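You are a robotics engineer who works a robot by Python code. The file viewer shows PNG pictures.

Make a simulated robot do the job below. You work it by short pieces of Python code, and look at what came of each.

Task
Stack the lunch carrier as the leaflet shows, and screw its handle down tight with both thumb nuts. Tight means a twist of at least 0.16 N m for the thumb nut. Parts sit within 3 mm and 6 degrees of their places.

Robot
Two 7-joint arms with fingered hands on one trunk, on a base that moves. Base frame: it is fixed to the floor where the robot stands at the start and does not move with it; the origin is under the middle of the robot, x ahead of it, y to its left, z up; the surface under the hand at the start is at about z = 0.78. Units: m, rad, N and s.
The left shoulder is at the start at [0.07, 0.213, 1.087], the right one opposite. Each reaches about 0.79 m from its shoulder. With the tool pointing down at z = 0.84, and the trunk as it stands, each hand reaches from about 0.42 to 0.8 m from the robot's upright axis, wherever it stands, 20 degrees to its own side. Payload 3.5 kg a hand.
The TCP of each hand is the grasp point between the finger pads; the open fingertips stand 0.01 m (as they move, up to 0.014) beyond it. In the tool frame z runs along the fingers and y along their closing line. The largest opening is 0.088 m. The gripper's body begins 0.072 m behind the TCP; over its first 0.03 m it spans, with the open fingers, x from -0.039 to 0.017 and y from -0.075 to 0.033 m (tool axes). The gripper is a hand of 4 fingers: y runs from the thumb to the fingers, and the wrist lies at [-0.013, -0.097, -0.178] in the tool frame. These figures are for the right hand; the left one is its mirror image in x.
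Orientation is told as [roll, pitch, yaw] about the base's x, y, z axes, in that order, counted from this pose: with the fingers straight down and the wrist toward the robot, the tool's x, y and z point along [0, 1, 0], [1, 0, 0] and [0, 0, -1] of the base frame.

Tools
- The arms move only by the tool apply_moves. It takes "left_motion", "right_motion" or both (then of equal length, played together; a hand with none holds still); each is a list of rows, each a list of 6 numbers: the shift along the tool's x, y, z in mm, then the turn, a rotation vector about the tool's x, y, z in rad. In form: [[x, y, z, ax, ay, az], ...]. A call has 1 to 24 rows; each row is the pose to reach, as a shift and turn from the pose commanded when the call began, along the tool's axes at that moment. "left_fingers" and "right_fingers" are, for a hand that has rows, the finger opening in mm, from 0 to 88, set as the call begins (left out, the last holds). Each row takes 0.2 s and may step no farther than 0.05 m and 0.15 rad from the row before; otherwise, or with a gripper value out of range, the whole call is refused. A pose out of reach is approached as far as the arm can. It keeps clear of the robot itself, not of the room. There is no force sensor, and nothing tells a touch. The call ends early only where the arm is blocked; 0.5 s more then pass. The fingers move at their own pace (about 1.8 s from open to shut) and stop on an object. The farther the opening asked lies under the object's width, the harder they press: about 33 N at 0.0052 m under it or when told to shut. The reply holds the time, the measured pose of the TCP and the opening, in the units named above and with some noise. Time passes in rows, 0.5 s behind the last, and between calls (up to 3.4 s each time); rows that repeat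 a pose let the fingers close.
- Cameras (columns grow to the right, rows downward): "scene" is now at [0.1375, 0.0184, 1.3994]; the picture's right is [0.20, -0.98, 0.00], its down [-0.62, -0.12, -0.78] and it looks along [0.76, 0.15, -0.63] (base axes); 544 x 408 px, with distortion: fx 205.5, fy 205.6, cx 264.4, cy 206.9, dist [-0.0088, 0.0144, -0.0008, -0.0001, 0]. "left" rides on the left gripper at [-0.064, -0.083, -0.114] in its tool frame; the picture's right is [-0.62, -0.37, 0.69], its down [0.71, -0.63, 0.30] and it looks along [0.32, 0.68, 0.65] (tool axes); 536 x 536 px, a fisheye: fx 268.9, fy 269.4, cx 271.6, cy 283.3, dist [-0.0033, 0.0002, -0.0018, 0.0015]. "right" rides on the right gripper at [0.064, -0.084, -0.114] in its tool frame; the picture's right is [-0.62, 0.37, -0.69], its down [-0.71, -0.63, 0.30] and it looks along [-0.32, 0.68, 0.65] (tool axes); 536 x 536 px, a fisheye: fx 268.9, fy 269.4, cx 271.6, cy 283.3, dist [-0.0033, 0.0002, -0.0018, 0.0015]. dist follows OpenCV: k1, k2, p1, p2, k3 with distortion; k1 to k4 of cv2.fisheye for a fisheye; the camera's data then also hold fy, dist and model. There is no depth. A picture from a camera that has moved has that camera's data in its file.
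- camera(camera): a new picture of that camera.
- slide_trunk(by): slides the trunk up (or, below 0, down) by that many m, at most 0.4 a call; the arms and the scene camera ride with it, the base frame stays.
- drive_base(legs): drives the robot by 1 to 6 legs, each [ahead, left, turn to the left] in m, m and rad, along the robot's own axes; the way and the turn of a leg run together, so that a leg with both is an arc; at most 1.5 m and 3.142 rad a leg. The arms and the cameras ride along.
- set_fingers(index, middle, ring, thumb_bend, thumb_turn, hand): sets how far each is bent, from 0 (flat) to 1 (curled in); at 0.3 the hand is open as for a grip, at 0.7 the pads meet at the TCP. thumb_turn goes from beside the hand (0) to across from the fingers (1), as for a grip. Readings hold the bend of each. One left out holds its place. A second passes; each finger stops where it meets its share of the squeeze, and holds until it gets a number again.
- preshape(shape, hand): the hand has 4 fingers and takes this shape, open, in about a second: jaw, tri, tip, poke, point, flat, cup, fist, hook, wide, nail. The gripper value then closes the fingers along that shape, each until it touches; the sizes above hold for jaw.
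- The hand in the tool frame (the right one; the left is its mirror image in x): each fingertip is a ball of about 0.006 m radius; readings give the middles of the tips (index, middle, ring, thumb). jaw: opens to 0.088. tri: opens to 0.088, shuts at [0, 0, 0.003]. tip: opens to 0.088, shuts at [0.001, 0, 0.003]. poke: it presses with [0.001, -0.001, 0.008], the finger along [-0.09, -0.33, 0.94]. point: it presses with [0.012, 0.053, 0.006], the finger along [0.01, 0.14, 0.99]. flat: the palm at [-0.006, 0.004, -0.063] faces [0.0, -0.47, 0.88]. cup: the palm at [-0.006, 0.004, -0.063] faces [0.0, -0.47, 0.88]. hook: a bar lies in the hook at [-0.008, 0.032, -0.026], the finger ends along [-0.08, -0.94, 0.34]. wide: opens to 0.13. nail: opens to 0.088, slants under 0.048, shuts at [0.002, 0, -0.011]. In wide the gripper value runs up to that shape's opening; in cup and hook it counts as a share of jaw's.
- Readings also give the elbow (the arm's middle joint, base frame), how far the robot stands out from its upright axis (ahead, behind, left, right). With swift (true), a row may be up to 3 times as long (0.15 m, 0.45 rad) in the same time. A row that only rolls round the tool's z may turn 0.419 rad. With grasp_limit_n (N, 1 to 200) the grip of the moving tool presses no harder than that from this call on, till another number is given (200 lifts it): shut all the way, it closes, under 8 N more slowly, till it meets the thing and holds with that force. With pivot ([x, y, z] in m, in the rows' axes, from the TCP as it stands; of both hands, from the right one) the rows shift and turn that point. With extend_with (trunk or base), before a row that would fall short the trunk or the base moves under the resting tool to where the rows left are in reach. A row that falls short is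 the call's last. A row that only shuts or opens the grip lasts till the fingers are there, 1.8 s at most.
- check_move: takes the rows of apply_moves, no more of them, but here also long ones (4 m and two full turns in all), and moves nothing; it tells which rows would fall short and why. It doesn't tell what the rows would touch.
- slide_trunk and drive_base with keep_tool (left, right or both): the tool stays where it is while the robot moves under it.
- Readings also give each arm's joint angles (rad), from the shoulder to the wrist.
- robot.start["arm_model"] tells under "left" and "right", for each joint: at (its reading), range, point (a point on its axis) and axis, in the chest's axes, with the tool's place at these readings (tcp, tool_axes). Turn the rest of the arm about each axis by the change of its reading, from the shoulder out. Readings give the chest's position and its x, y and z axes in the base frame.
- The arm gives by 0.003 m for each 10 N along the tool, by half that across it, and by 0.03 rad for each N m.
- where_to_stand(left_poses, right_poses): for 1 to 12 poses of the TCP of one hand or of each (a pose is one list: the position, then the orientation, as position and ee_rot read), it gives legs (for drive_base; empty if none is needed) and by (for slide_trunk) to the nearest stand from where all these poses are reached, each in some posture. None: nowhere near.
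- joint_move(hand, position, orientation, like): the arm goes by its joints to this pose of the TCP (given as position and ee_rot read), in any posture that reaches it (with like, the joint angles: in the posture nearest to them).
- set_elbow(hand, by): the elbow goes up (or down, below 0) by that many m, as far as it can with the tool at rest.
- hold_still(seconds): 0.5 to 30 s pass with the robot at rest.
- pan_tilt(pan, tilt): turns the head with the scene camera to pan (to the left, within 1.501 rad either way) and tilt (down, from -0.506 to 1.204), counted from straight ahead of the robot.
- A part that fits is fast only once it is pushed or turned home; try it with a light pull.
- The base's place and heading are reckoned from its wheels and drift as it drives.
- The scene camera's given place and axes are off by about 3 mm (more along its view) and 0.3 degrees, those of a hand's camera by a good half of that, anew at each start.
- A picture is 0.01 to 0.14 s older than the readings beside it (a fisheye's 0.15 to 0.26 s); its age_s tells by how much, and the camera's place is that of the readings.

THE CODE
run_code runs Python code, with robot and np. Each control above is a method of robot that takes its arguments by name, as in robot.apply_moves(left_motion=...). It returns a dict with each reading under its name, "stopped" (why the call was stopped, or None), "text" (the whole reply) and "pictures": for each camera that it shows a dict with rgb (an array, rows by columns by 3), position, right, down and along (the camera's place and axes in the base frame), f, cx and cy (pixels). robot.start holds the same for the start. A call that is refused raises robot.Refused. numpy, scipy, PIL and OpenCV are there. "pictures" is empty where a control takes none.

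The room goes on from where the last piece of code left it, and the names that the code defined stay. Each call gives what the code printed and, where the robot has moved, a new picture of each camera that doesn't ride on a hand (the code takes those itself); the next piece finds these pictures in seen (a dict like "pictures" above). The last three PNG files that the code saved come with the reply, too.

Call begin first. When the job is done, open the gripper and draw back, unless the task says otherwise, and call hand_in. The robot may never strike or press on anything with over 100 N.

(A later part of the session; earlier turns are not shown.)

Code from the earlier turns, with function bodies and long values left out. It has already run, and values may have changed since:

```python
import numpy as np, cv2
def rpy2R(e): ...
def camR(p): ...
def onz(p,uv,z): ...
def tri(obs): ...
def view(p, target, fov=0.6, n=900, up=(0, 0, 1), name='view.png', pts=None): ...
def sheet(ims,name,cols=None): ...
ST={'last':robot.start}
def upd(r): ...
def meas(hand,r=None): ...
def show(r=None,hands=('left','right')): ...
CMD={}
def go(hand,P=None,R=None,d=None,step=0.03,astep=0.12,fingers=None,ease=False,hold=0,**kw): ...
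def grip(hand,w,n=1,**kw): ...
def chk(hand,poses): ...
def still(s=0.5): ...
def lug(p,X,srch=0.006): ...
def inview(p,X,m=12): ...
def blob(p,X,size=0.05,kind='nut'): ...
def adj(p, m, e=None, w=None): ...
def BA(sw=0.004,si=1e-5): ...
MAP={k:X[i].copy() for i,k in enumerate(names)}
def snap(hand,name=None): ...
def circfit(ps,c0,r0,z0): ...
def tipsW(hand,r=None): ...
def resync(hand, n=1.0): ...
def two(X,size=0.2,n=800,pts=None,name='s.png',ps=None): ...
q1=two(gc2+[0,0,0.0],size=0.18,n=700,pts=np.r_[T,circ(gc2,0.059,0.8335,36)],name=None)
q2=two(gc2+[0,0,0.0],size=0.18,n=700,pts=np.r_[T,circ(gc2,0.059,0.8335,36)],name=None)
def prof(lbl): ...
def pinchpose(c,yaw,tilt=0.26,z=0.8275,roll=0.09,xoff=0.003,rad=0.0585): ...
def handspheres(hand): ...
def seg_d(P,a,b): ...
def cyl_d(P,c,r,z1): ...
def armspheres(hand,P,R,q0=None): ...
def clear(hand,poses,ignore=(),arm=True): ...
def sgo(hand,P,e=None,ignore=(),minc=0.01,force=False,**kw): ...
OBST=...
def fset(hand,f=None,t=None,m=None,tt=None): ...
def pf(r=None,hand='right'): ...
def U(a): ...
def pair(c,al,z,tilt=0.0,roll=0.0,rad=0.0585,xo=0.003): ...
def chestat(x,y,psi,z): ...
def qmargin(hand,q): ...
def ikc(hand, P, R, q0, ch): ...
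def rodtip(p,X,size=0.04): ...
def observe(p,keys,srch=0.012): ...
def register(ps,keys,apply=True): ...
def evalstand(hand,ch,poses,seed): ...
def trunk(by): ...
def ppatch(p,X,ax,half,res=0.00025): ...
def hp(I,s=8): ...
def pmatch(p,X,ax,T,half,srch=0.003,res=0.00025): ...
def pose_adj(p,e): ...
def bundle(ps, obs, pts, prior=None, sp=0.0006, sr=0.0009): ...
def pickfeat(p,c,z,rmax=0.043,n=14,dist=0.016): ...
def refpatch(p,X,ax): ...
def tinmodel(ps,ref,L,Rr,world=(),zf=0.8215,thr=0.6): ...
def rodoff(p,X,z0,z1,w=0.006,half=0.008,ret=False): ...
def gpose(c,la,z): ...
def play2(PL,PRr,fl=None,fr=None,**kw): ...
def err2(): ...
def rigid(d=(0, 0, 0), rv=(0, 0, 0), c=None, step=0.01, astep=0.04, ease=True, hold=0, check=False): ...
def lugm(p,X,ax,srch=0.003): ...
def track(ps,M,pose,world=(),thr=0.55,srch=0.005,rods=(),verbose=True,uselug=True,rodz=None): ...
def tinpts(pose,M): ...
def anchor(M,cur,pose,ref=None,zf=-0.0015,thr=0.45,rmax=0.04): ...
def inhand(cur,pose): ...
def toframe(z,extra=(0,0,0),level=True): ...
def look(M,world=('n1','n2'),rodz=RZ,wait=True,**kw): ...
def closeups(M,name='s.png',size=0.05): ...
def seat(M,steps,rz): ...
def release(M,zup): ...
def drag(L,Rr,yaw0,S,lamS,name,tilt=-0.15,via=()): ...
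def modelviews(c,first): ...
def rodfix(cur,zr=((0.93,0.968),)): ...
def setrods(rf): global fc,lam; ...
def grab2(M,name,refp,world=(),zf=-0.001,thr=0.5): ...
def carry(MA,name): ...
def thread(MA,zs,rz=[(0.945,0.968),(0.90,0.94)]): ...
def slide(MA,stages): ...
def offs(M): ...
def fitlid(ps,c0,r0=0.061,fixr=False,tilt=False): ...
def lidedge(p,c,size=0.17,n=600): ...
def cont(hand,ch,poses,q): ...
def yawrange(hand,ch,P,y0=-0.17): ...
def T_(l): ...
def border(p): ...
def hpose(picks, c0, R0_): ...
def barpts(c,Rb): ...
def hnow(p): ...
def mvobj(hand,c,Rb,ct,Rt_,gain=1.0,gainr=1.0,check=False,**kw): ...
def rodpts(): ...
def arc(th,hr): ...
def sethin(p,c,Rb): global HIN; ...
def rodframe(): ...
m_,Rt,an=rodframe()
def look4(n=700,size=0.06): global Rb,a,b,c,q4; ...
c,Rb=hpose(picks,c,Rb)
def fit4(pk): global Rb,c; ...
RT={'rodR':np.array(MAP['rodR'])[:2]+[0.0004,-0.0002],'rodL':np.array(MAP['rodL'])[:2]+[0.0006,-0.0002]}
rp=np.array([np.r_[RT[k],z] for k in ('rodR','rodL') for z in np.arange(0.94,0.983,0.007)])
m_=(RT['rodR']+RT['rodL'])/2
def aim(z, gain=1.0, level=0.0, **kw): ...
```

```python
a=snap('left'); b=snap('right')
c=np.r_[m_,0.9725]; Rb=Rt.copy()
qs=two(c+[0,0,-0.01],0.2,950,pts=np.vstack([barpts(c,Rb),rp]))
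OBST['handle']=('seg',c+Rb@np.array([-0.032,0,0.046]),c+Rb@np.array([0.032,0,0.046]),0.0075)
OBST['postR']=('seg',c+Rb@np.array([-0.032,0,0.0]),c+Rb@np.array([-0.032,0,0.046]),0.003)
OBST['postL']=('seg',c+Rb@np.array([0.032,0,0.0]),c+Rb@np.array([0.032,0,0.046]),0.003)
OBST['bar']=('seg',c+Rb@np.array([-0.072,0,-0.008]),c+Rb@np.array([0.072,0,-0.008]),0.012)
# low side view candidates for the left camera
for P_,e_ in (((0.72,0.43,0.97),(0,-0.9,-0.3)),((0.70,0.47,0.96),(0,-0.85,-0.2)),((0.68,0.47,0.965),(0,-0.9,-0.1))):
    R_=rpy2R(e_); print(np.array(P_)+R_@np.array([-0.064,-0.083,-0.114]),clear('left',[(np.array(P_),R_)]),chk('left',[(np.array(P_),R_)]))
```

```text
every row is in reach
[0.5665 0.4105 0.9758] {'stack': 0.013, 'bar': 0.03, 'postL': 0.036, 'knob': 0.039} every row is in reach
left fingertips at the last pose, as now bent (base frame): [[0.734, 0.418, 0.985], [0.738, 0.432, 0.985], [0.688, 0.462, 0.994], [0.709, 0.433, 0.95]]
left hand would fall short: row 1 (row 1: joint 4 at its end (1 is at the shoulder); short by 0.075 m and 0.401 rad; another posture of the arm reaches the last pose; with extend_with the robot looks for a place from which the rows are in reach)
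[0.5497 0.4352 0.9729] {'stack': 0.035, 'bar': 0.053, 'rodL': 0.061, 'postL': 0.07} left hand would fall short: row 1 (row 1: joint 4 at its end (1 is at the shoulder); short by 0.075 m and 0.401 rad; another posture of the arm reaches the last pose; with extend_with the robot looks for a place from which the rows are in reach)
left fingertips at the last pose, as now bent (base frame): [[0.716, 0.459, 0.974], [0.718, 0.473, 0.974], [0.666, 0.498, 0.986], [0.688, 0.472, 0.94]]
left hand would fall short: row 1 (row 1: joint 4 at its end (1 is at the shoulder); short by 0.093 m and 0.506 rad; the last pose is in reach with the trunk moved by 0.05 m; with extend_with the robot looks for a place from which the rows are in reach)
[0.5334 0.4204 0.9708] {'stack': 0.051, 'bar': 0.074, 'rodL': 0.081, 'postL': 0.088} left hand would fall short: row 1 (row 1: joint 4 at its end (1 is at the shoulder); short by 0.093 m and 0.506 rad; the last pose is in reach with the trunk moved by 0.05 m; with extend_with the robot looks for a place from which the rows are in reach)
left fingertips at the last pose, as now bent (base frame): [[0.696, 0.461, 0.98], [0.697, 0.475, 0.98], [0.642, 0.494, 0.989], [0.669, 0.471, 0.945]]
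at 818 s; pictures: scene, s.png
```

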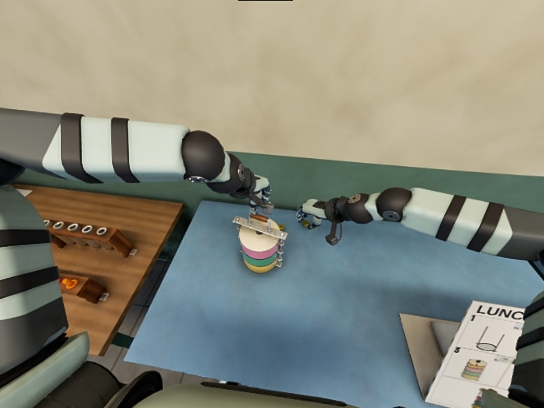

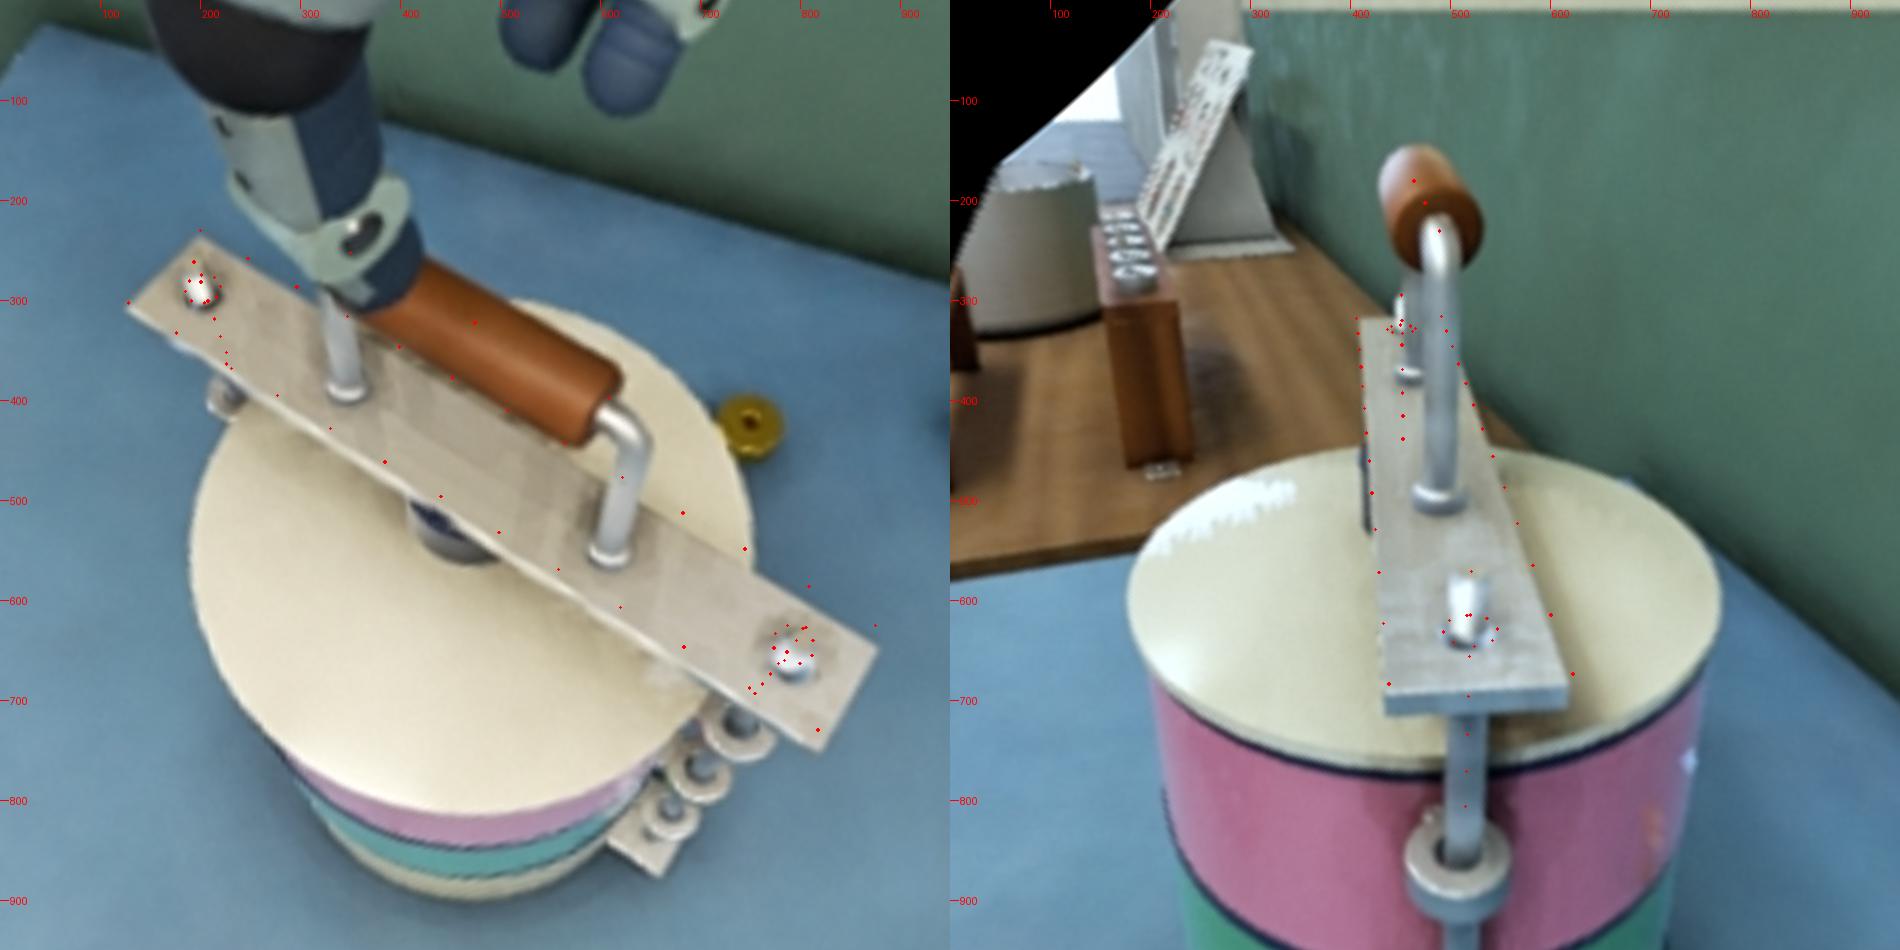

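```python
sgo('left',np.array([0.79,0.47,1.09]),(0,0,-0.17))
res=[]
for P_ in ((0.76,0.24,0.95),(0.78,0.23,0.95),(0.80,0.22,0.95),(0.75,0.22,0.96)):
  for e_ in ((0,-0.75,0.2),(0,-0.75,0.5),(0,-0.8,0.0),(0.3,-0.7,0.2)):
    R_=rpy2R(e_); cam=np.array(P_)+R_@np.array([0.064,-0.084,-0.114]); al=R_@np.array([-0.32,0.68,0.65]); d=np.r_[m_,0.967]-cam
    import io,contextlib
    with contextlib.redirect_stdout(io.StringIO()): t=chk('right',[(np.array(P_),R_)])
    print(P_,e_,cam.round(3),round(float(np.degrees(np.arccos(al@d/np.linalg.norm(d))))),clear('right',[(np.array(P_),R_)]),t[:40])
```

```text
(0.76, 0.24, 0.95) (0, -0.75, 0.2) [0.611 0.275 0.976] 40 {'bar': 0.042, 'rodR': 0.051, 'stack': 0.062, 'leaf': 0.088} every row is in reach
right fingertips a
(0.76, 0.24, 0.95) (0, -0.75, 0.5) [0.607 0.229 0.976] 33 {'leaf': -0.006, 'bar': 0.038, 'rodR': 0.047, 'stack': 0.058} every row is in reach
right fingertips a
(0.76, 0.24, 0.95) (0, -0.8, 0.0) [0.62  0.304 0.969] 45 {'bar': 0.045, 'rodR': 0.054, 'stack': 0.065, 'handle': 0.09} every row is in reach
right fingertips a
(0.76, 0.24, 0.95) (0.3, -0.7, 0.2) [0.611 0.238 0.994] 36 {'leaf': -0.007, 'bar': 0.041, 'rodR': 0.05, 'stack': 0.061} every row is in reach
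right fingertips a
(0.78, 0.23, 0.95) (0, -0.75, 0.2) [0.631 0.265 0.976] 46 {'bar': 0.056, 'rodR': 0.065, 'stack': 0.073, 'handle': 0.1} every row is in reach
right fingertips a
(0.78, 0.23, 0.95) (0, -0.75, 0.5) [0.627 0.219 0.976] 38 {'leaf': -0.001, 'bar': 0.052, 'rodR': 0.061, 'stack': 0.069} every row is in reach
right fingertips a
(0.78, 0.23, 0.95) (0, -0.8, 0.0) [0.64  0.294 0.969] 52 {'bar': 0.058, 'rodR': 0.066, 'leaf': 0.066, 'stack': 0.076} every row is in reach
right fingertips a
(0.78, 0.23, 0.95) (0.3, -0.7, 0.2) [0.631 0.228 0.994] 42 {'leaf': -0.006, 'bar': 0.056, 'rodR': 0.065, 'stack': 0.072} every row is in reach
right fingertips a
(0.8, 0.22, 0.95) (0, -0.75, 0.2) [0.651 0.255 0.976] 53 {'bar': 0.072, 'rodR': 0.08, 'stack': 0.086, 'handle': 0.11} every row is in reach
right fingertips a
(0.8, 0.22, 0.95) (0, -0.75, 0.5) [0.647 0.209 0.976] 44 {'leaf': -0.008, 'bar': 0.07, 'rodR': 0.079, 'stack': 0.082} every row is in reach
right fingertips a
(0.8, 0.22, 0.95) (0, -0.8, 0.0) [0.66  0.284 0.969] 59 {'bar': 0.064, 'rodR': 0.072, 'leaf': 0.073, 'stack': 0.073} every row is in reach
right fingertips a
(0.8, 0.22, 0.95) (0.3, -0.7, 0.2) [0.651 0.218 0.994] 48 {'leaf': -0.006, 'bar': 0.073, 'rodR': 0.083, 'stack': 0.085} every row is in reach
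right fingertips a
(0.75, 0.22, 0.96) (0, -0.75, 0.2) [0.601 0.255 0.986] 44 {'bar': 0.061, 'rodR': 0.07, 'leaf': 0.077, 'stack': 0.084} right hand would fall short: row 1 (row 
(0.75, 0.22, 0.96) (0, -0.75, 0.5) [0.597 0.209 0.986] 35 {'leaf': 0.012, 'bar': 0.058, 'rodR': 0.067, 'stack': 0.08} every row is in reach
right fingertips a
(0.75, 0.22, 0.96) (0, -0.8, 0.0) [0.61  0.284 0.979] 50 {'bar': 0.064, 'rodR': 0.073, 'stack': 0.087, 'leaf': 0.103} right hand would fall short: row 1 (row 
(0.75, 0.22, 0.96) (0.3, -0.7, 0.2) [0.601 0.218 1.004] 38 {'leaf': 0.008, 'bar': 0.06, 'rodR': 0.07, 'stack': 0.083} every row is in reach
right fingertips a
at 820 s; pictures: scene
```

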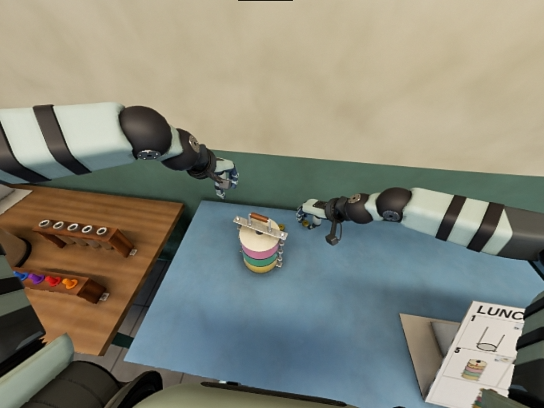

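```python
sgo('right',np.array([0.85,0.22,0.96]),(0,-0.15,0.5))
sgo('right',np.array([0.83,0.22,0.96]),(0,-0.2,0.0))
sgo('right',np.array([0.78,0.23,0.945]),(0,-0.8,0.0),minc=0.03)
still(0.5)
b=snap('right'); print(b['position'])
show(hands=('right',))
q1=view(b,np.r_[m_,0.90],fov=1.35,n=950,name=None)
q2=view(b,np.r_[m_,0.965],fov=0.95,n=950,name=None,pts=np.vstack([barpts(c,Rb),rp]))
sheet([q1['im'],q2['im']],'s.png',2)
```

```text
NOT REACHED [0.78  0.23  0.945] [ 0.  -0.8  0. ] right hand would fall short: row 1 (row 1: the arm would meet the robot's body; short by 0.023 m and 0.262 rad; another posture of the arm reaches the last pose; with extend_with the robot looks for a place from which the rows are in reach)
Traceback (most recent call last):
  File "code134", line 3, in <module>
    sgo('right',np.array([0.78,0.23,0.945]),(0,-0.8,0.0),minc=0.03)
    ~~~^^^^^^^^^^^^^^^^^^^^^^^^^^^^^^^^^^^^^^^^^^^^^^^^^^^^^^^^^^^^
RuntimeError: reach
at 824 s; pictures: scene
```

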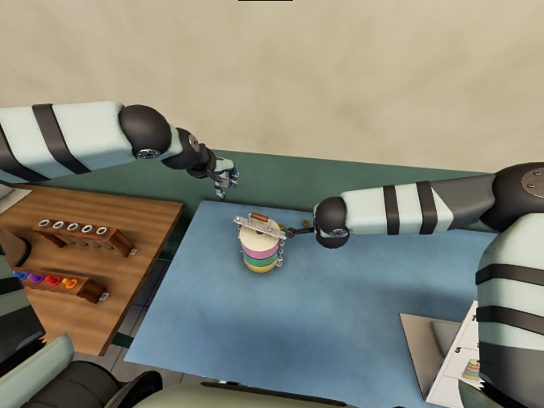

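```python
def qchk(hand,poses):
    with contextlib.redirect_stdout(io.StringIO()): t=chk(hand,poses)
    return t.startswith('every row is in reach')
for P_ in ((0.80,0.22,0.935),(0.82,0.22,0.93),(0.80,0.20,0.93)):
  for e_ in ((0,-0.7,0.1),(0,-0.7,0.25),(0,-0.6,0.2)):
    R_=rpy2R(e_); cam=np.array(P_)+R_@np.array([0.064,-0.084,-0.114]); al=R_@np.array([-0.32,0.68,0.65]); d=np.r_[m_,0.967]-cam
    print(P_,e_,cam.round(3),round(float(np.degrees(np.arccos(al@d/np.linalg.norm(d))))),clear('right',[(np.array(P_),R_)]),qchk('right',[(np.array(P_),R_)]))
show(hands=('right',))
```

```text
(0.8, 0.22, 0.935) (0, -0.7, 0.1) [0.657 0.27  0.968] 56 {'bar': 0.067, 'rodR': 0.073, 'stack': 0.085, 'handle': 0.107} False
(0.8, 0.22, 0.935) (0, -0.7, 0.25) [0.651 0.248 0.968] 51 {'bar': 0.072, 'rodR': 0.077, 'stack': 0.085, 'leaf': 0.093} False
(0.8, 0.22, 0.935) (0, -0.6, 0.2) [0.656 0.256 0.982] 54 {'leaf': 0.038, 'bar': 0.07, 'rodR': 0.076, 'stack': 0.086} True
(0.82, 0.22, 0.93) (0, -0.7, 0.1) [0.677 0.27  0.963] 61 {'bar': 0.065, 'stack': 0.07, 'rodR': 0.072, 'postR': 0.105} False
(0.82, 0.22, 0.93) (0, -0.7, 0.25) [0.671 0.248 0.963] 56 {'bar': 0.073, 'rodR': 0.079, 'stack': 0.091, 'handle': 0.114} True
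(0.82, 0.22, 0.93) (0, -0.6, 0.2) [0.676 0.256 0.977] 59 {'bar': 0.071, 'rodR': 0.077, 'stack': 0.084, 'leaf': 0.102} True
(0.8, 0.2, 0.93) (0, -0.7, 0.1) [0.657 0.25  0.963] 61 {'bar': 0.085, 'rodR': 0.092, 'stack': 0.098, 'table': 0.128} False
(0.8, 0.2, 0.93) (0, -0.7, 0.25) [0.651 0.228 0.963] 56 {'bar': 0.089, 'rodR': 0.096, 'leaf': 0.103, 'stack': 0.105} False
(0.8, 0.2, 0.93) (0, -0.6, 0.2) [0.656 0.236 0.977] 58 {'leaf': 0.071, 'bar': 0.088, 'rodR': 0.094, 'stack': 0.105} False
right p [0.8301 0.2205 0.9601] rpy [ 0.004 -0.198  0.   ] w 0.0228 q [2.018 0.353 1.07  2.061 1.272 0.611 0.255] elb [0.6683 0.0128 1.2843]
t 823.8 base [0.3027, 0.2578, 0.13] chest [0.3059, 0.2606, 1.1688]
at 824 s; pictures: scene
```

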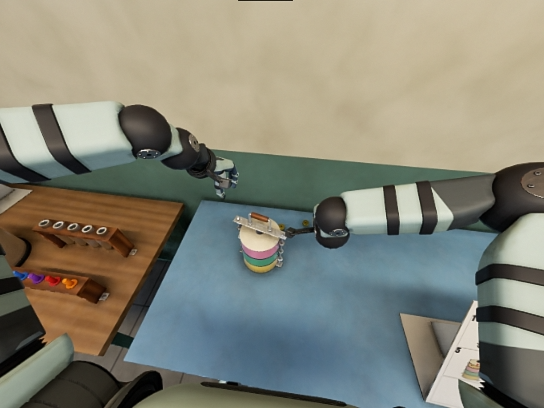

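```python
sgo('right',np.array([0.82,0.22,0.932]),(0,-0.7,0.25),minc=0.025)
still(0.5)
b=snap('right'); print(b['position'])
show(hands=('right',))
q1=view(b,np.r_[m_,0.90],fov=1.45,n=950,name=None)
q2=view(b,np.r_[m_,0.965],fov=1.05,n=950,name=None,pts=np.vstack([barpts(c,Rb),rp]))
sheet([q1['im'],q2['im']],'s.png',2)
```

```text
[0.672  0.2498 0.9644]
right p [0.8205 0.2207 0.9306] rpy [ 0.002 -0.697  0.248] w 0.0228 q [1.719 0.384 0.932 2.19  1.346 1.55  0.342] elb [0.6902 0.0036 1.1954]
t 827.2 base [0.3027, 0.2578, 0.13] chest [0.3058, 0.262, 1.1704]
at 827 s; pictures: scene, s.png
```

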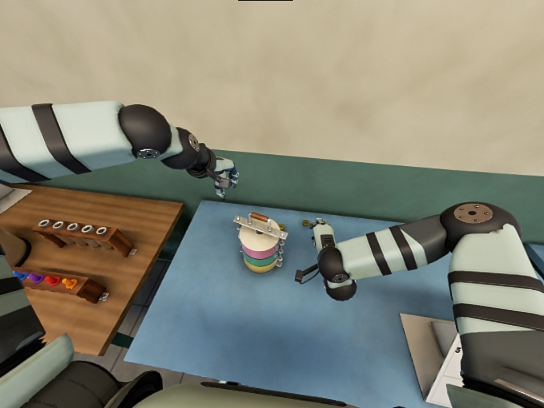

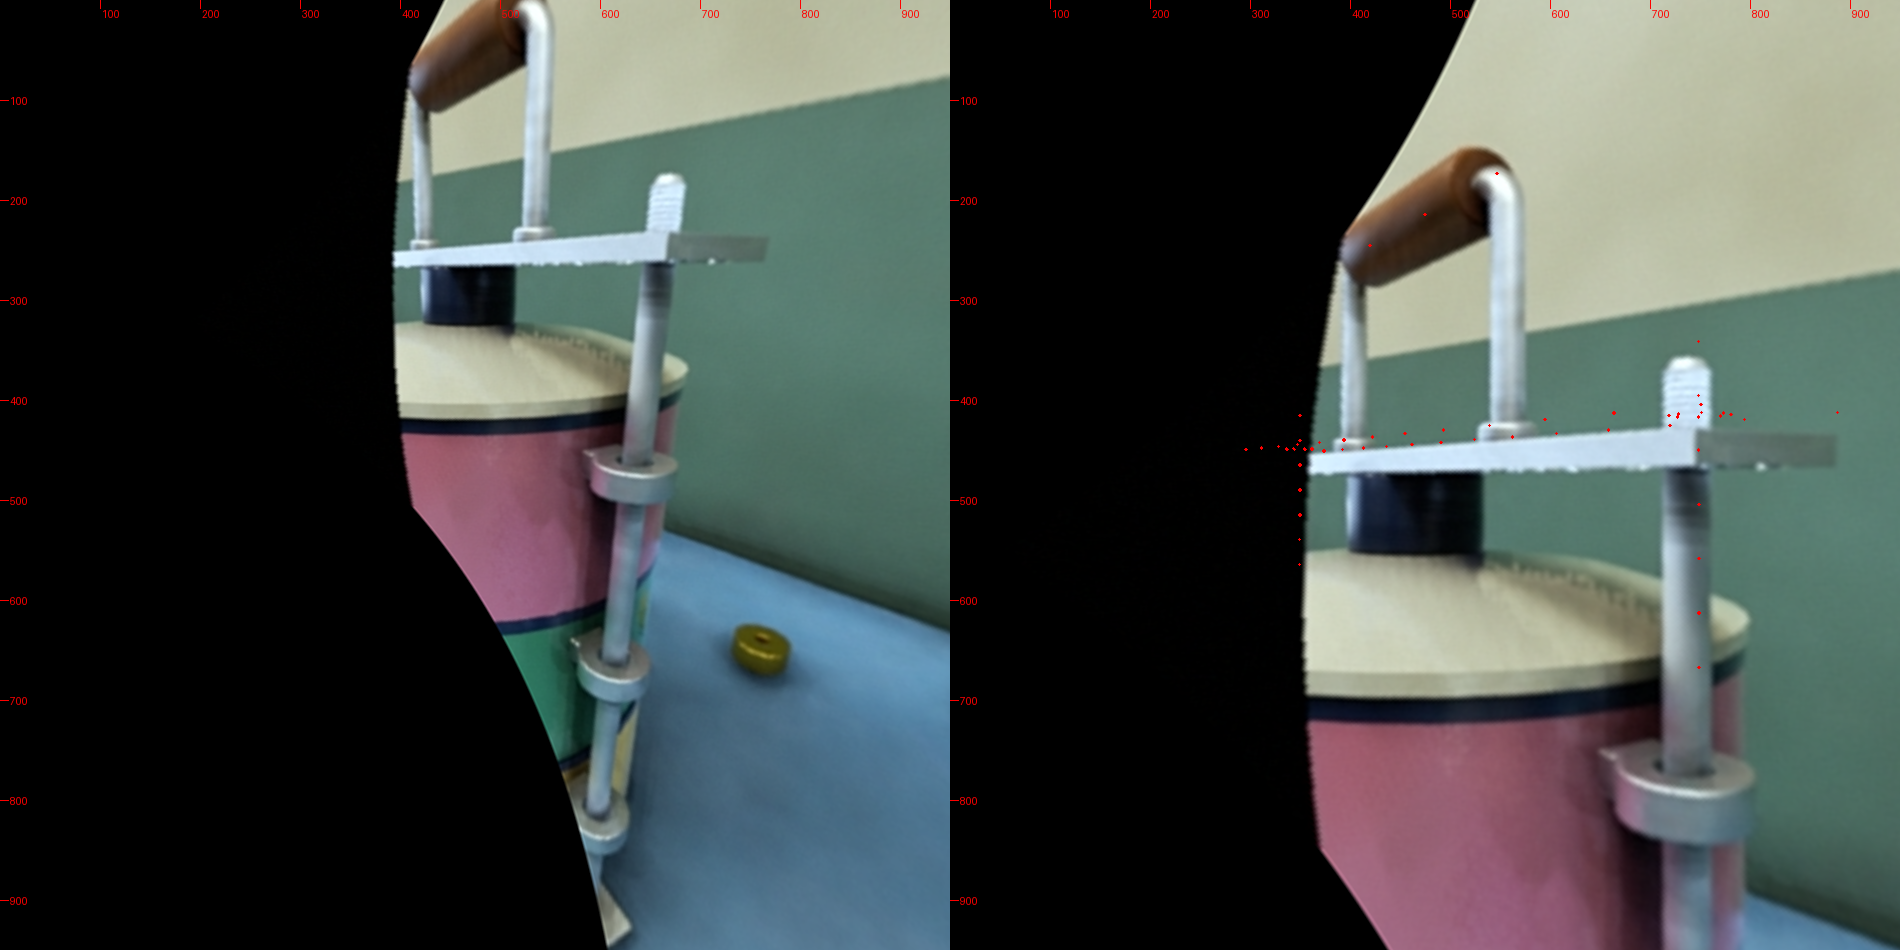

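```python
sgo('right',np.array([0.86,0.21,0.95]),(0,-0.25,0.4),minc=0.02)
n2=np.r_[np.array(MAP['n2'])[:2],0.789]; n1=np.r_[np.array(MAP['n1'])[:2],0.789]
sgo('right',n2+[-0.02,0,0.10],(0,0,0.8),minc=0.02)
upd(robot.preshape(shape='tri',hand='right'))
grip('right',38,2,grasp_limit_n=8)
b1=snap('right')
sgo('right',n2+[0,0,0.04],(0,0,0.6),minc=0.015,ease=True)
still(0.5)
b=snap('right')
print(ST['last']['right_fingertips'])
def nutpts(n,zs=(-0.007,0.007),r=0.0125): return np.array([n+[r*np.cos(t),r*np.sin(t),z] for z in zs for t in np.arange(16)*np.pi/8])
qs=two(n2,0.06,800,pts=nutpts(n2),ps=[b1,b])
```

```text
[[0.0069, 0.0245, 0.0047], [-0.0068, 0.025, 0.0028], [-0.021, -0.0058, -0.0459], [0.0004, -0.0257, 0.0024]]
at 838 s; pictures: scene, s.png
```

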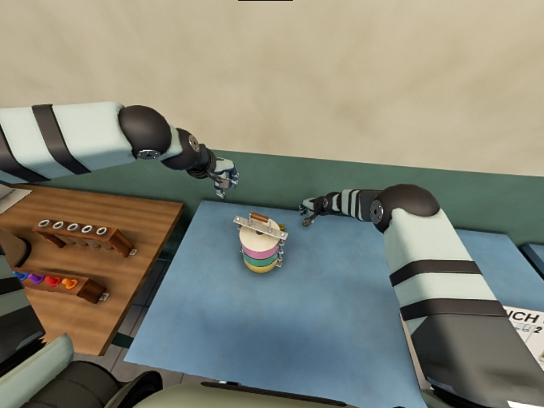

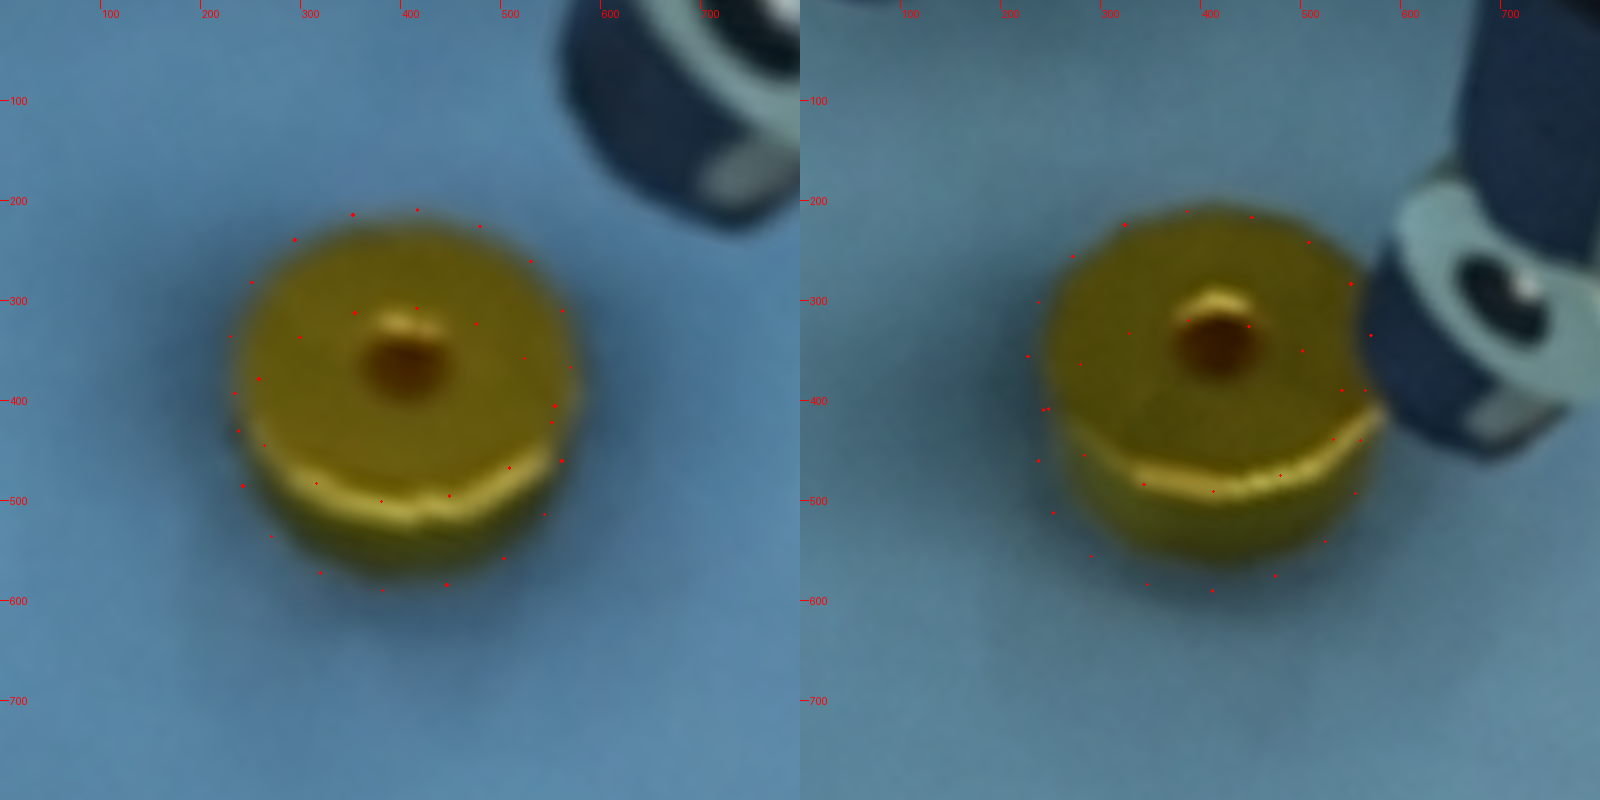

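```python
h0=onz(qs[0],(405,358),0.794); h1=onz(qs[1],(418,338),0.794); print(h0,h1)
n2=np.r_[np.ravel(h1)[:2],0.788]
eR=(0,0,0.6); RR=rpy2R(eR)
Pg=np.r_[n2[:2],0.7935]
go('right',Pg+[0,0,0.012],RR,step=0.012)
e=meas('right')[0]-CMD['right'][0]; print(e)
go('right',Pg-np.r_[0.5*e[:2],0],RR,step=0.005,hold=1)
print(meas('right')[0]-Pg)
b1=snap('right')
grip('right',0,5,grasp_limit_n=8)
still(0.5)
print(ST['last']['right_width'],ST['last']['right_fingertips'],meas('right')[0]-Pg)
b=snap('right')
def nutpts(n,zs=(-0.005,0.005),r=0.013,R=np.eye(3)): return n+np.array([[r*np.cos(t),r*np.sin(t),z] for z in zs for t in np.arange(16)*np.pi/8]+[[0,0,0.006]])@R.T
qs=two(n2,0.08,800,pts=np.vstack([nutpts(n2),tipsW('right')]),ps=[b1,b])
```

```text
[0.9627 0.2398 0.794 ] [0.964  0.2386 0.794 ]
[-0.0008 -0.0005 -0.002 ]
[-0.0001  0.0005 -0.0005]
0.0184 [[0.008, 0.0145, 0.0039], [-0.0068, 0.0147, 0.0024], [-0.0208, -0.0055, -0.0538], [-0.0001, -0.0186, 0.0018]] [-0.0001  0.0002 -0.0005]
at 842 s; pictures: scene, s.png
```

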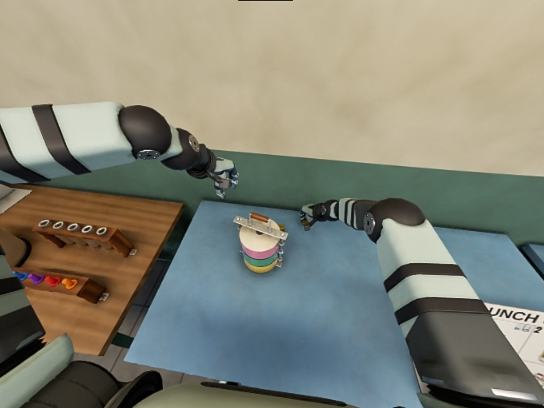

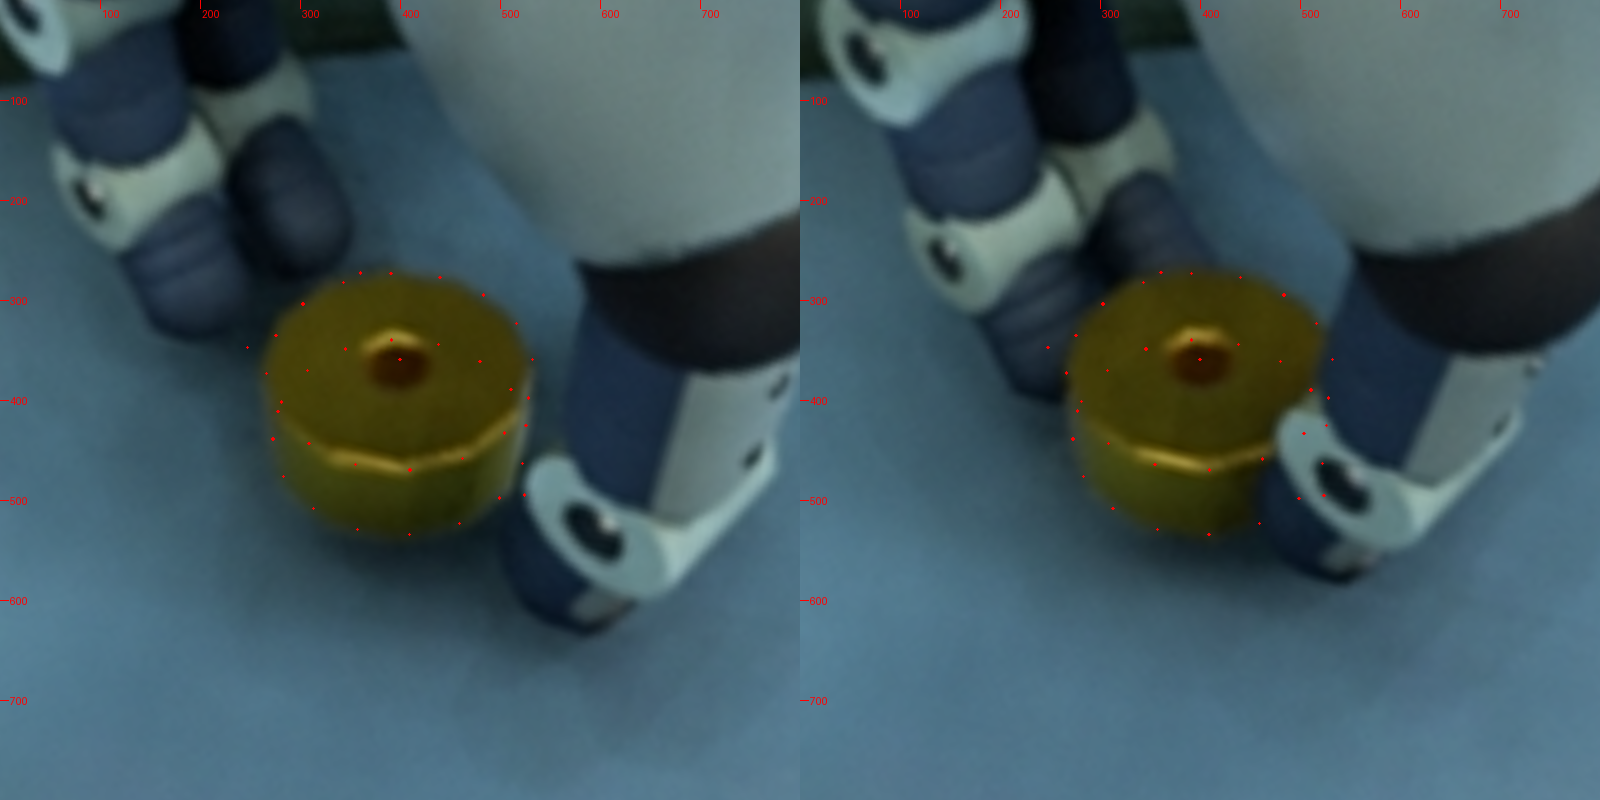

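```python
NIN={}
def setnin(hand,p,n): C=camR(p); NIN[hand]=C@(n-p['position'])
def nnow(p): return p['position']+camR(p).T@NIN[p['hand']]
setnin('right',b,n2)
print('nut in tool',meas('right')[1].T@(n2-meas('right')[0]))
go('right',d=[0,0,0.03],step=0.008)
print(ST['last']['right_width'])
b1=snap('right')
sgo('right',np.array([0.88,0.24,0.93]),(0,0,0.6),step=0.02,ease=True)
sgo('right',np.array([0.80,0.27,1.02]),(0,0,0.6),step=0.02,ease=True)
print(ST['last']['right_width'])
b=snap('right')
ims=[view(p,nnow(p),fov=0.5,n=700,name=None,pts=nutpts(nnow(p)))['im'] for p in (b1,b)]
sheet(ims,'s.png',2)
tipR=np.r_[RT['rodR'],0.982]
for P_ in ((0.74,0.50,0.96),(0.72,0.52,0.95),(0.70,0.52,0.93),(0.74,0.53,0.94)):
  for e_ in ((0,-0.5,-0.8),(0,-0.4,-1.0),(0,-0.3,-1.2),(0,-0.6,-0.6)):
    R_=rpy2R(e_); cam=np.array(P_)+R_@np.array([-0.064,-0.083,-0.114]); al=R_@np.array([0.32,0.68,0.65]); d=tipR-cam
    print(P_,e_,cam.round(3),round(float(np.degrees(np.arccos(al@d/np.linalg.norm(d))))),list(clear('left',[(np.array(P_),R_)]).items())[:2],qchk('left',[(np.array(P_),R_)]))
```

```text
nut in tool [-0.0003 -0.      0.005 ]
0.0195
0.018
(0.74, 0.5, 0.96) (0, -0.5, -0.8) [0.605 0.547 1.02 ] 30 [('bar', 0.026), ('stack', 0.034)] True
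(0.74, 0.5, 0.96) (0, -0.4, -1.0) [0.621 0.567 1.033] 25 [('bar', 0.024), ('rodL', 0.033)] True
(0.74, 0.5, 0.96) (0, -0.3, -1.2) [0.639 0.582 1.044] 22 [('bar', 0.024), ('rodL', 0.031)] True
(0.74, 0.5, 0.96) (0, -0.6, -0.6) [0.594 0.522 1.007] 36 [('bar', 0.026), ('rodL', 0.035)] True
(0.72, 0.52, 0.95) (0, -0.5, -0.8) [0.585 0.567 1.01 ] 30 [('bar', 0.055), ('stack', 0.056)] True
(0.72, 0.52, 0.95) (0, -0.4, -1.0) [0.601 0.587 1.023] 25 [('bar', 0.053), ('stack', 0.055)] True
(0.72, 0.52, 0.95) (0, -0.3, -1.2) [0.619 0.602 1.034] 23 [('bar', 0.051), ('stack', 0.056)] True
(0.72, 0.52, 0.95) (0, -0.6, -0.6) [0.574 0.542 0.997] 36 [('bar', 0.054), ('stack', 0.058)] True
(0.7, 0.52, 0.93) (0, -0.5, -0.8) [0.565 0.567 0.99 ] 29 [('stack', 0.064), ('bar', 0.071)] True
(0.7, 0.52, 0.93) (0, -0.4, -1.0) [0.581 0.587 1.003] 25 [('stack', 0.064), ('bar', 0.067)] True
(0.7, 0.52, 0.93) (0, -0.3, -1.2) [0.599 0.602 1.014] 24 [('stack', 0.061), ('bar', 0.065)] True
(0.7, 0.52, 0.93) (0, -0.6, -0.6) [0.554 0.542 0.977] 34 [('stack', 0.066), ('bar', 0.073)] True
(0.74, 0.53, 0.94) (0, -0.5, -0.8) [0.605 0.577 1.   ] 34 [('bar', 0.05), ('rodL', 0.057)] True
(0.74, 0.53, 0.94) (0, -0.4, -1.0) [0.621 0.597 1.013] 30 [('bar', 0.049), ('rodL', 0.057)] True
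(0.74, 0.53, 0.94) (0, -0.3, -1.2) [0.639 0.612 1.024] 26 [('bar', 0.045), ('rodL', 0.052)] True
(0.74, 0.53, 0.94) (0, -0.6, -0.6) [0.594 0.552 0.987] 40 [('bar', 0.051), ('rodL', 0.058)] True
at 850 s; pictures: scene, s.png
```

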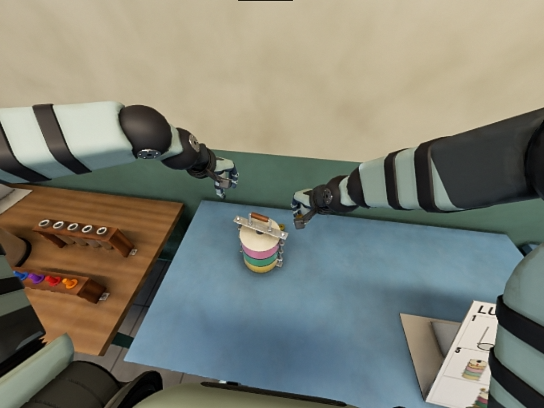

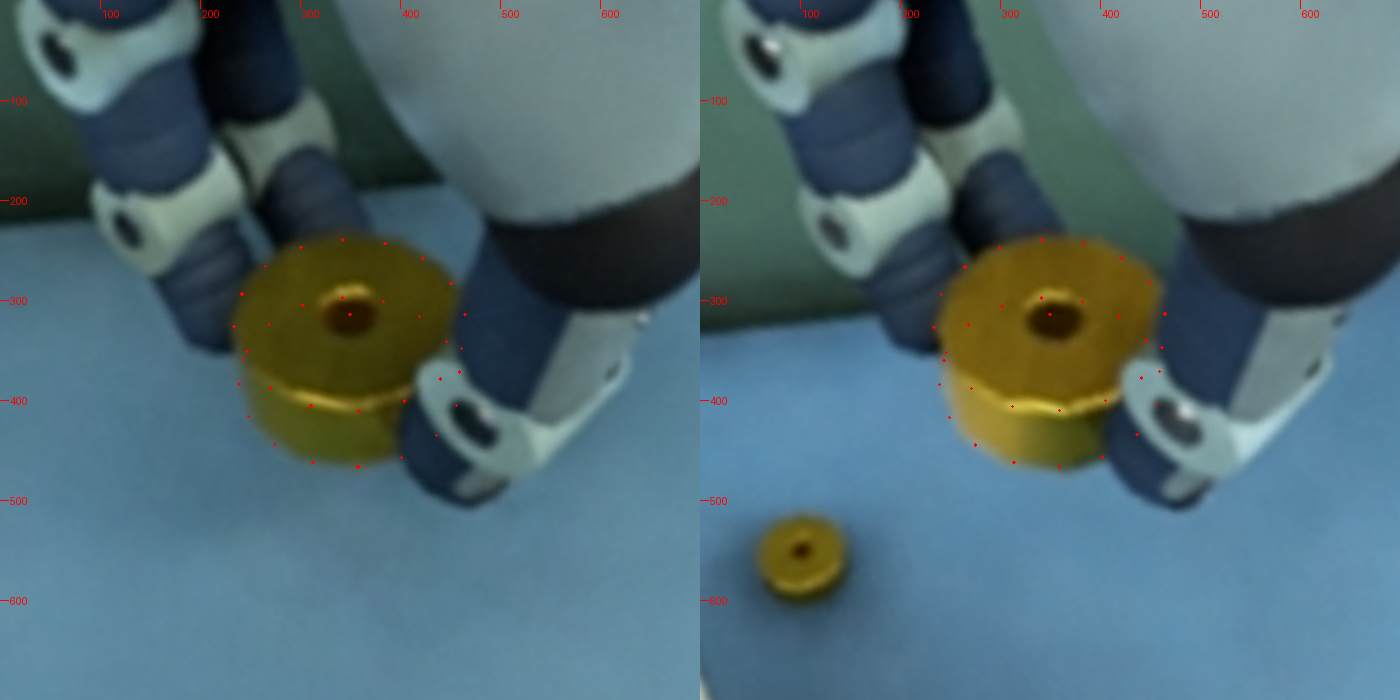

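```python
sgo('left',np.array([0.72,0.53,1.06]),(0,-0.1,-0.7),minc=0.015)
sgo('left',np.array([0.695,0.48,0.935]),(0,-0.35,-1.05),minc=0.02)
for y_ in (0.8,0.6,0.3,0,-0.3,-0.6,-0.8,-1.0):
    pz=(np.r_[RT['rodR'],0.984],rpy2R((0,0,y_)))
    print(y_,clear('right',[pz],ignore=('rodR','bar')),qchk('right',[(pz[0]+[0,0,0.02],rpy2R((0,0,0.6))),pz]))
YR=0.65
Pn=np.r_[RT['rodR'],0.982+0.012+0.006+0.005]
sgo('right',Pn,(0,0,YR),ignore=('rodR','bar'),minc=0.003,step=0.015,ease=True)
still(0.5)
a=snap('left'); b=snap('right')
n_=nnow(b); print(n_,meas('right')[0]-CMD['right'][0])
qs=two(tipR+[0,0,0.008],0.09,900,pts=np.vstack([nutpts(n_),rp]))
```

```text
0.8 {'handle': -0.0, 'postR': 0.004, 'stack': 0.021, 'knob': 0.037} True
0.6 {'handle': 0.006, 'postR': 0.01, 'stack': 0.021, 'knob': 0.038} True
0.3 {'handle': 0.015, 'postR': 0.017, 'stack': 0.021, 'knob': 0.041} True
0 {'stack': 0.021, 'postR': 0.021, 'handle': 0.024, 'knob': 0.044} True
-0.3 {'handle': 0.021, 'stack': 0.022, 'postR': 0.026, 'knob': 0.048} True
-0.6 {'handle': 0.014, 'postR': 0.019, 'stack': 0.023, 'knob': 0.045} True
-0.8 {'handle': 0.01, 'postR': 0.014, 'stack': 0.023, 'knob': 0.042} True
-1.0 {'handle': 0.005, 'postR': 0.009, 'stack': 0.023, 'knob': 0.039} False
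[0.7634 0.3113 0.9995] [-0.002   0.0017 -0.0004]
at 857 s; pictures: scene, s.png
```

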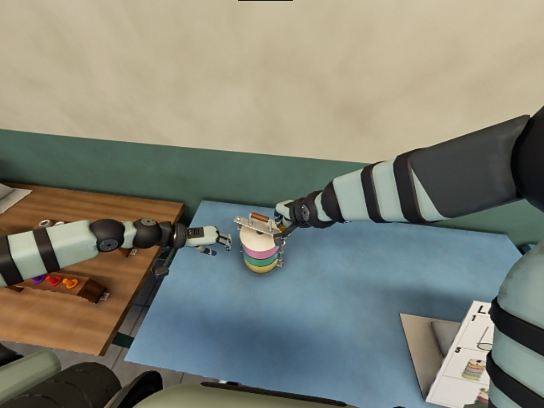

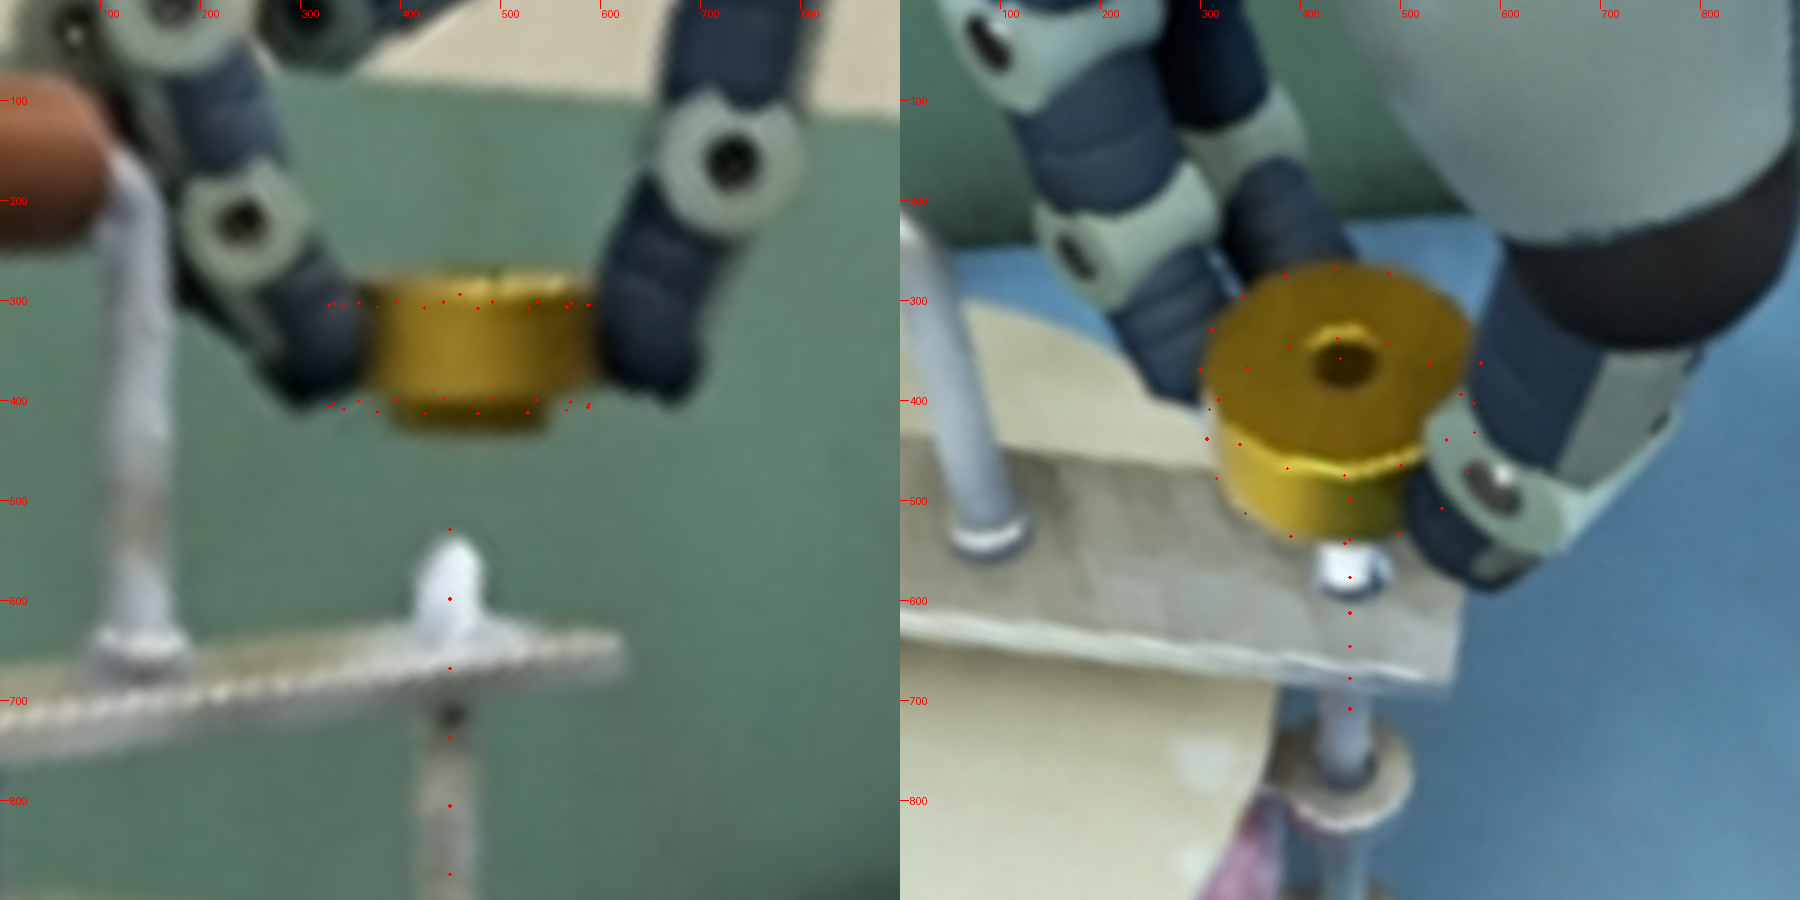

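```python
def nutpts(n,R=np.eye(3)):  # n = top centre
    return n+np.array([[0.013*np.cos(t),0.013*np.sin(t),z] for z in (-0.001,-0.011) for t in np.arange(12)*np.pi/6]+[[0.008*np.cos(t),0.008*np.sin(t),-0.0155] for t in np.arange(8)*np.pi/4]+[[0,0,0]])@R.T
nt=tri([qs[0],qs[1]],[(472,277),(444,357)]); print(nt)
nt=np.array(nt[0] if isinstance(nt,tuple) else nt)
setnin('right',b,nt); print('in tool',meas('right')[1].T@(nt-meas('right')[0]))
go('right',d=[0.003,-0.0004,-0.007],step=0.003)
still(0.5)
def lookn(hand,tip,size=0.08,n=900):
    global a,b,qs
    a=snap('left'); b=snap('right'); p=a if hand=='left' else b
    n_=nnow(p); print('nut-tip',((n_-tip)*1000).round(1),'err',((meas(hand)[0]-CMD[hand][0])*1000).round(1),'w',ST['last'][hand+'_width'],'cmd z',CMD[hand][0][2].round(4))
    qs=two(tip+[0,0,0.005],size,n,pts=np.vstack([nutpts(n_),rp]))
lookn('right',tipR)
```

```text
Traceback (most recent call last):
  File "code141", line 3, in <module>
    nt=tri([qs[0],qs[1]],[(472,277),(444,357)]); print(nt)
TypeError: tri() takes 1 positional argument but 2 were given
at 857 s; pictures: none, as the robot has not moved
```

```python
nt=tri([(qs[0],(472,277)),(qs[1],(444,357))]); print(nt)
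nt=np.array(nt[0] if isinstance(nt,tuple) else nt)
setnin('right',b,nt); print('in tool',meas('right')[1].T@(nt-meas('right')[0]))
go('right',d=[0.003,-0.0004,-0.007],step=0.003)
still(0.5)
def lookn(hand,tip,size=0.08,n=900):
    global a,b,qs
    a=snap('left'); b=snap('right'); p=a if hand=='left' else b
    n_=nnow(p); print('nut-tip',((n_-tip)*1000).round(1),'err',((meas(hand)[0]-CMD[hand][0])*1000).round(1),'w',ST['last'][hand+'_width'],'cmd z',CMD[hand][0][2].round(4))
    qs=two(tip+[0,0,0.005],size,n,pts=np.vstack([nutpts(n_),rp]))
lookn('right',tipR)
```

```text
(array([0.7621, 0.3111, 1.0073]), [[0.3, 0.2], [-0.2, -0.4]])
in tool [-0.     -0.0017 -0.0027]
nut-tip [-0.3 -0.3 18.7] err [-2.1  0.9 -0.8] w 0.0183 cmd z 0.998
at 859 s; pictures: scene, s.png
```

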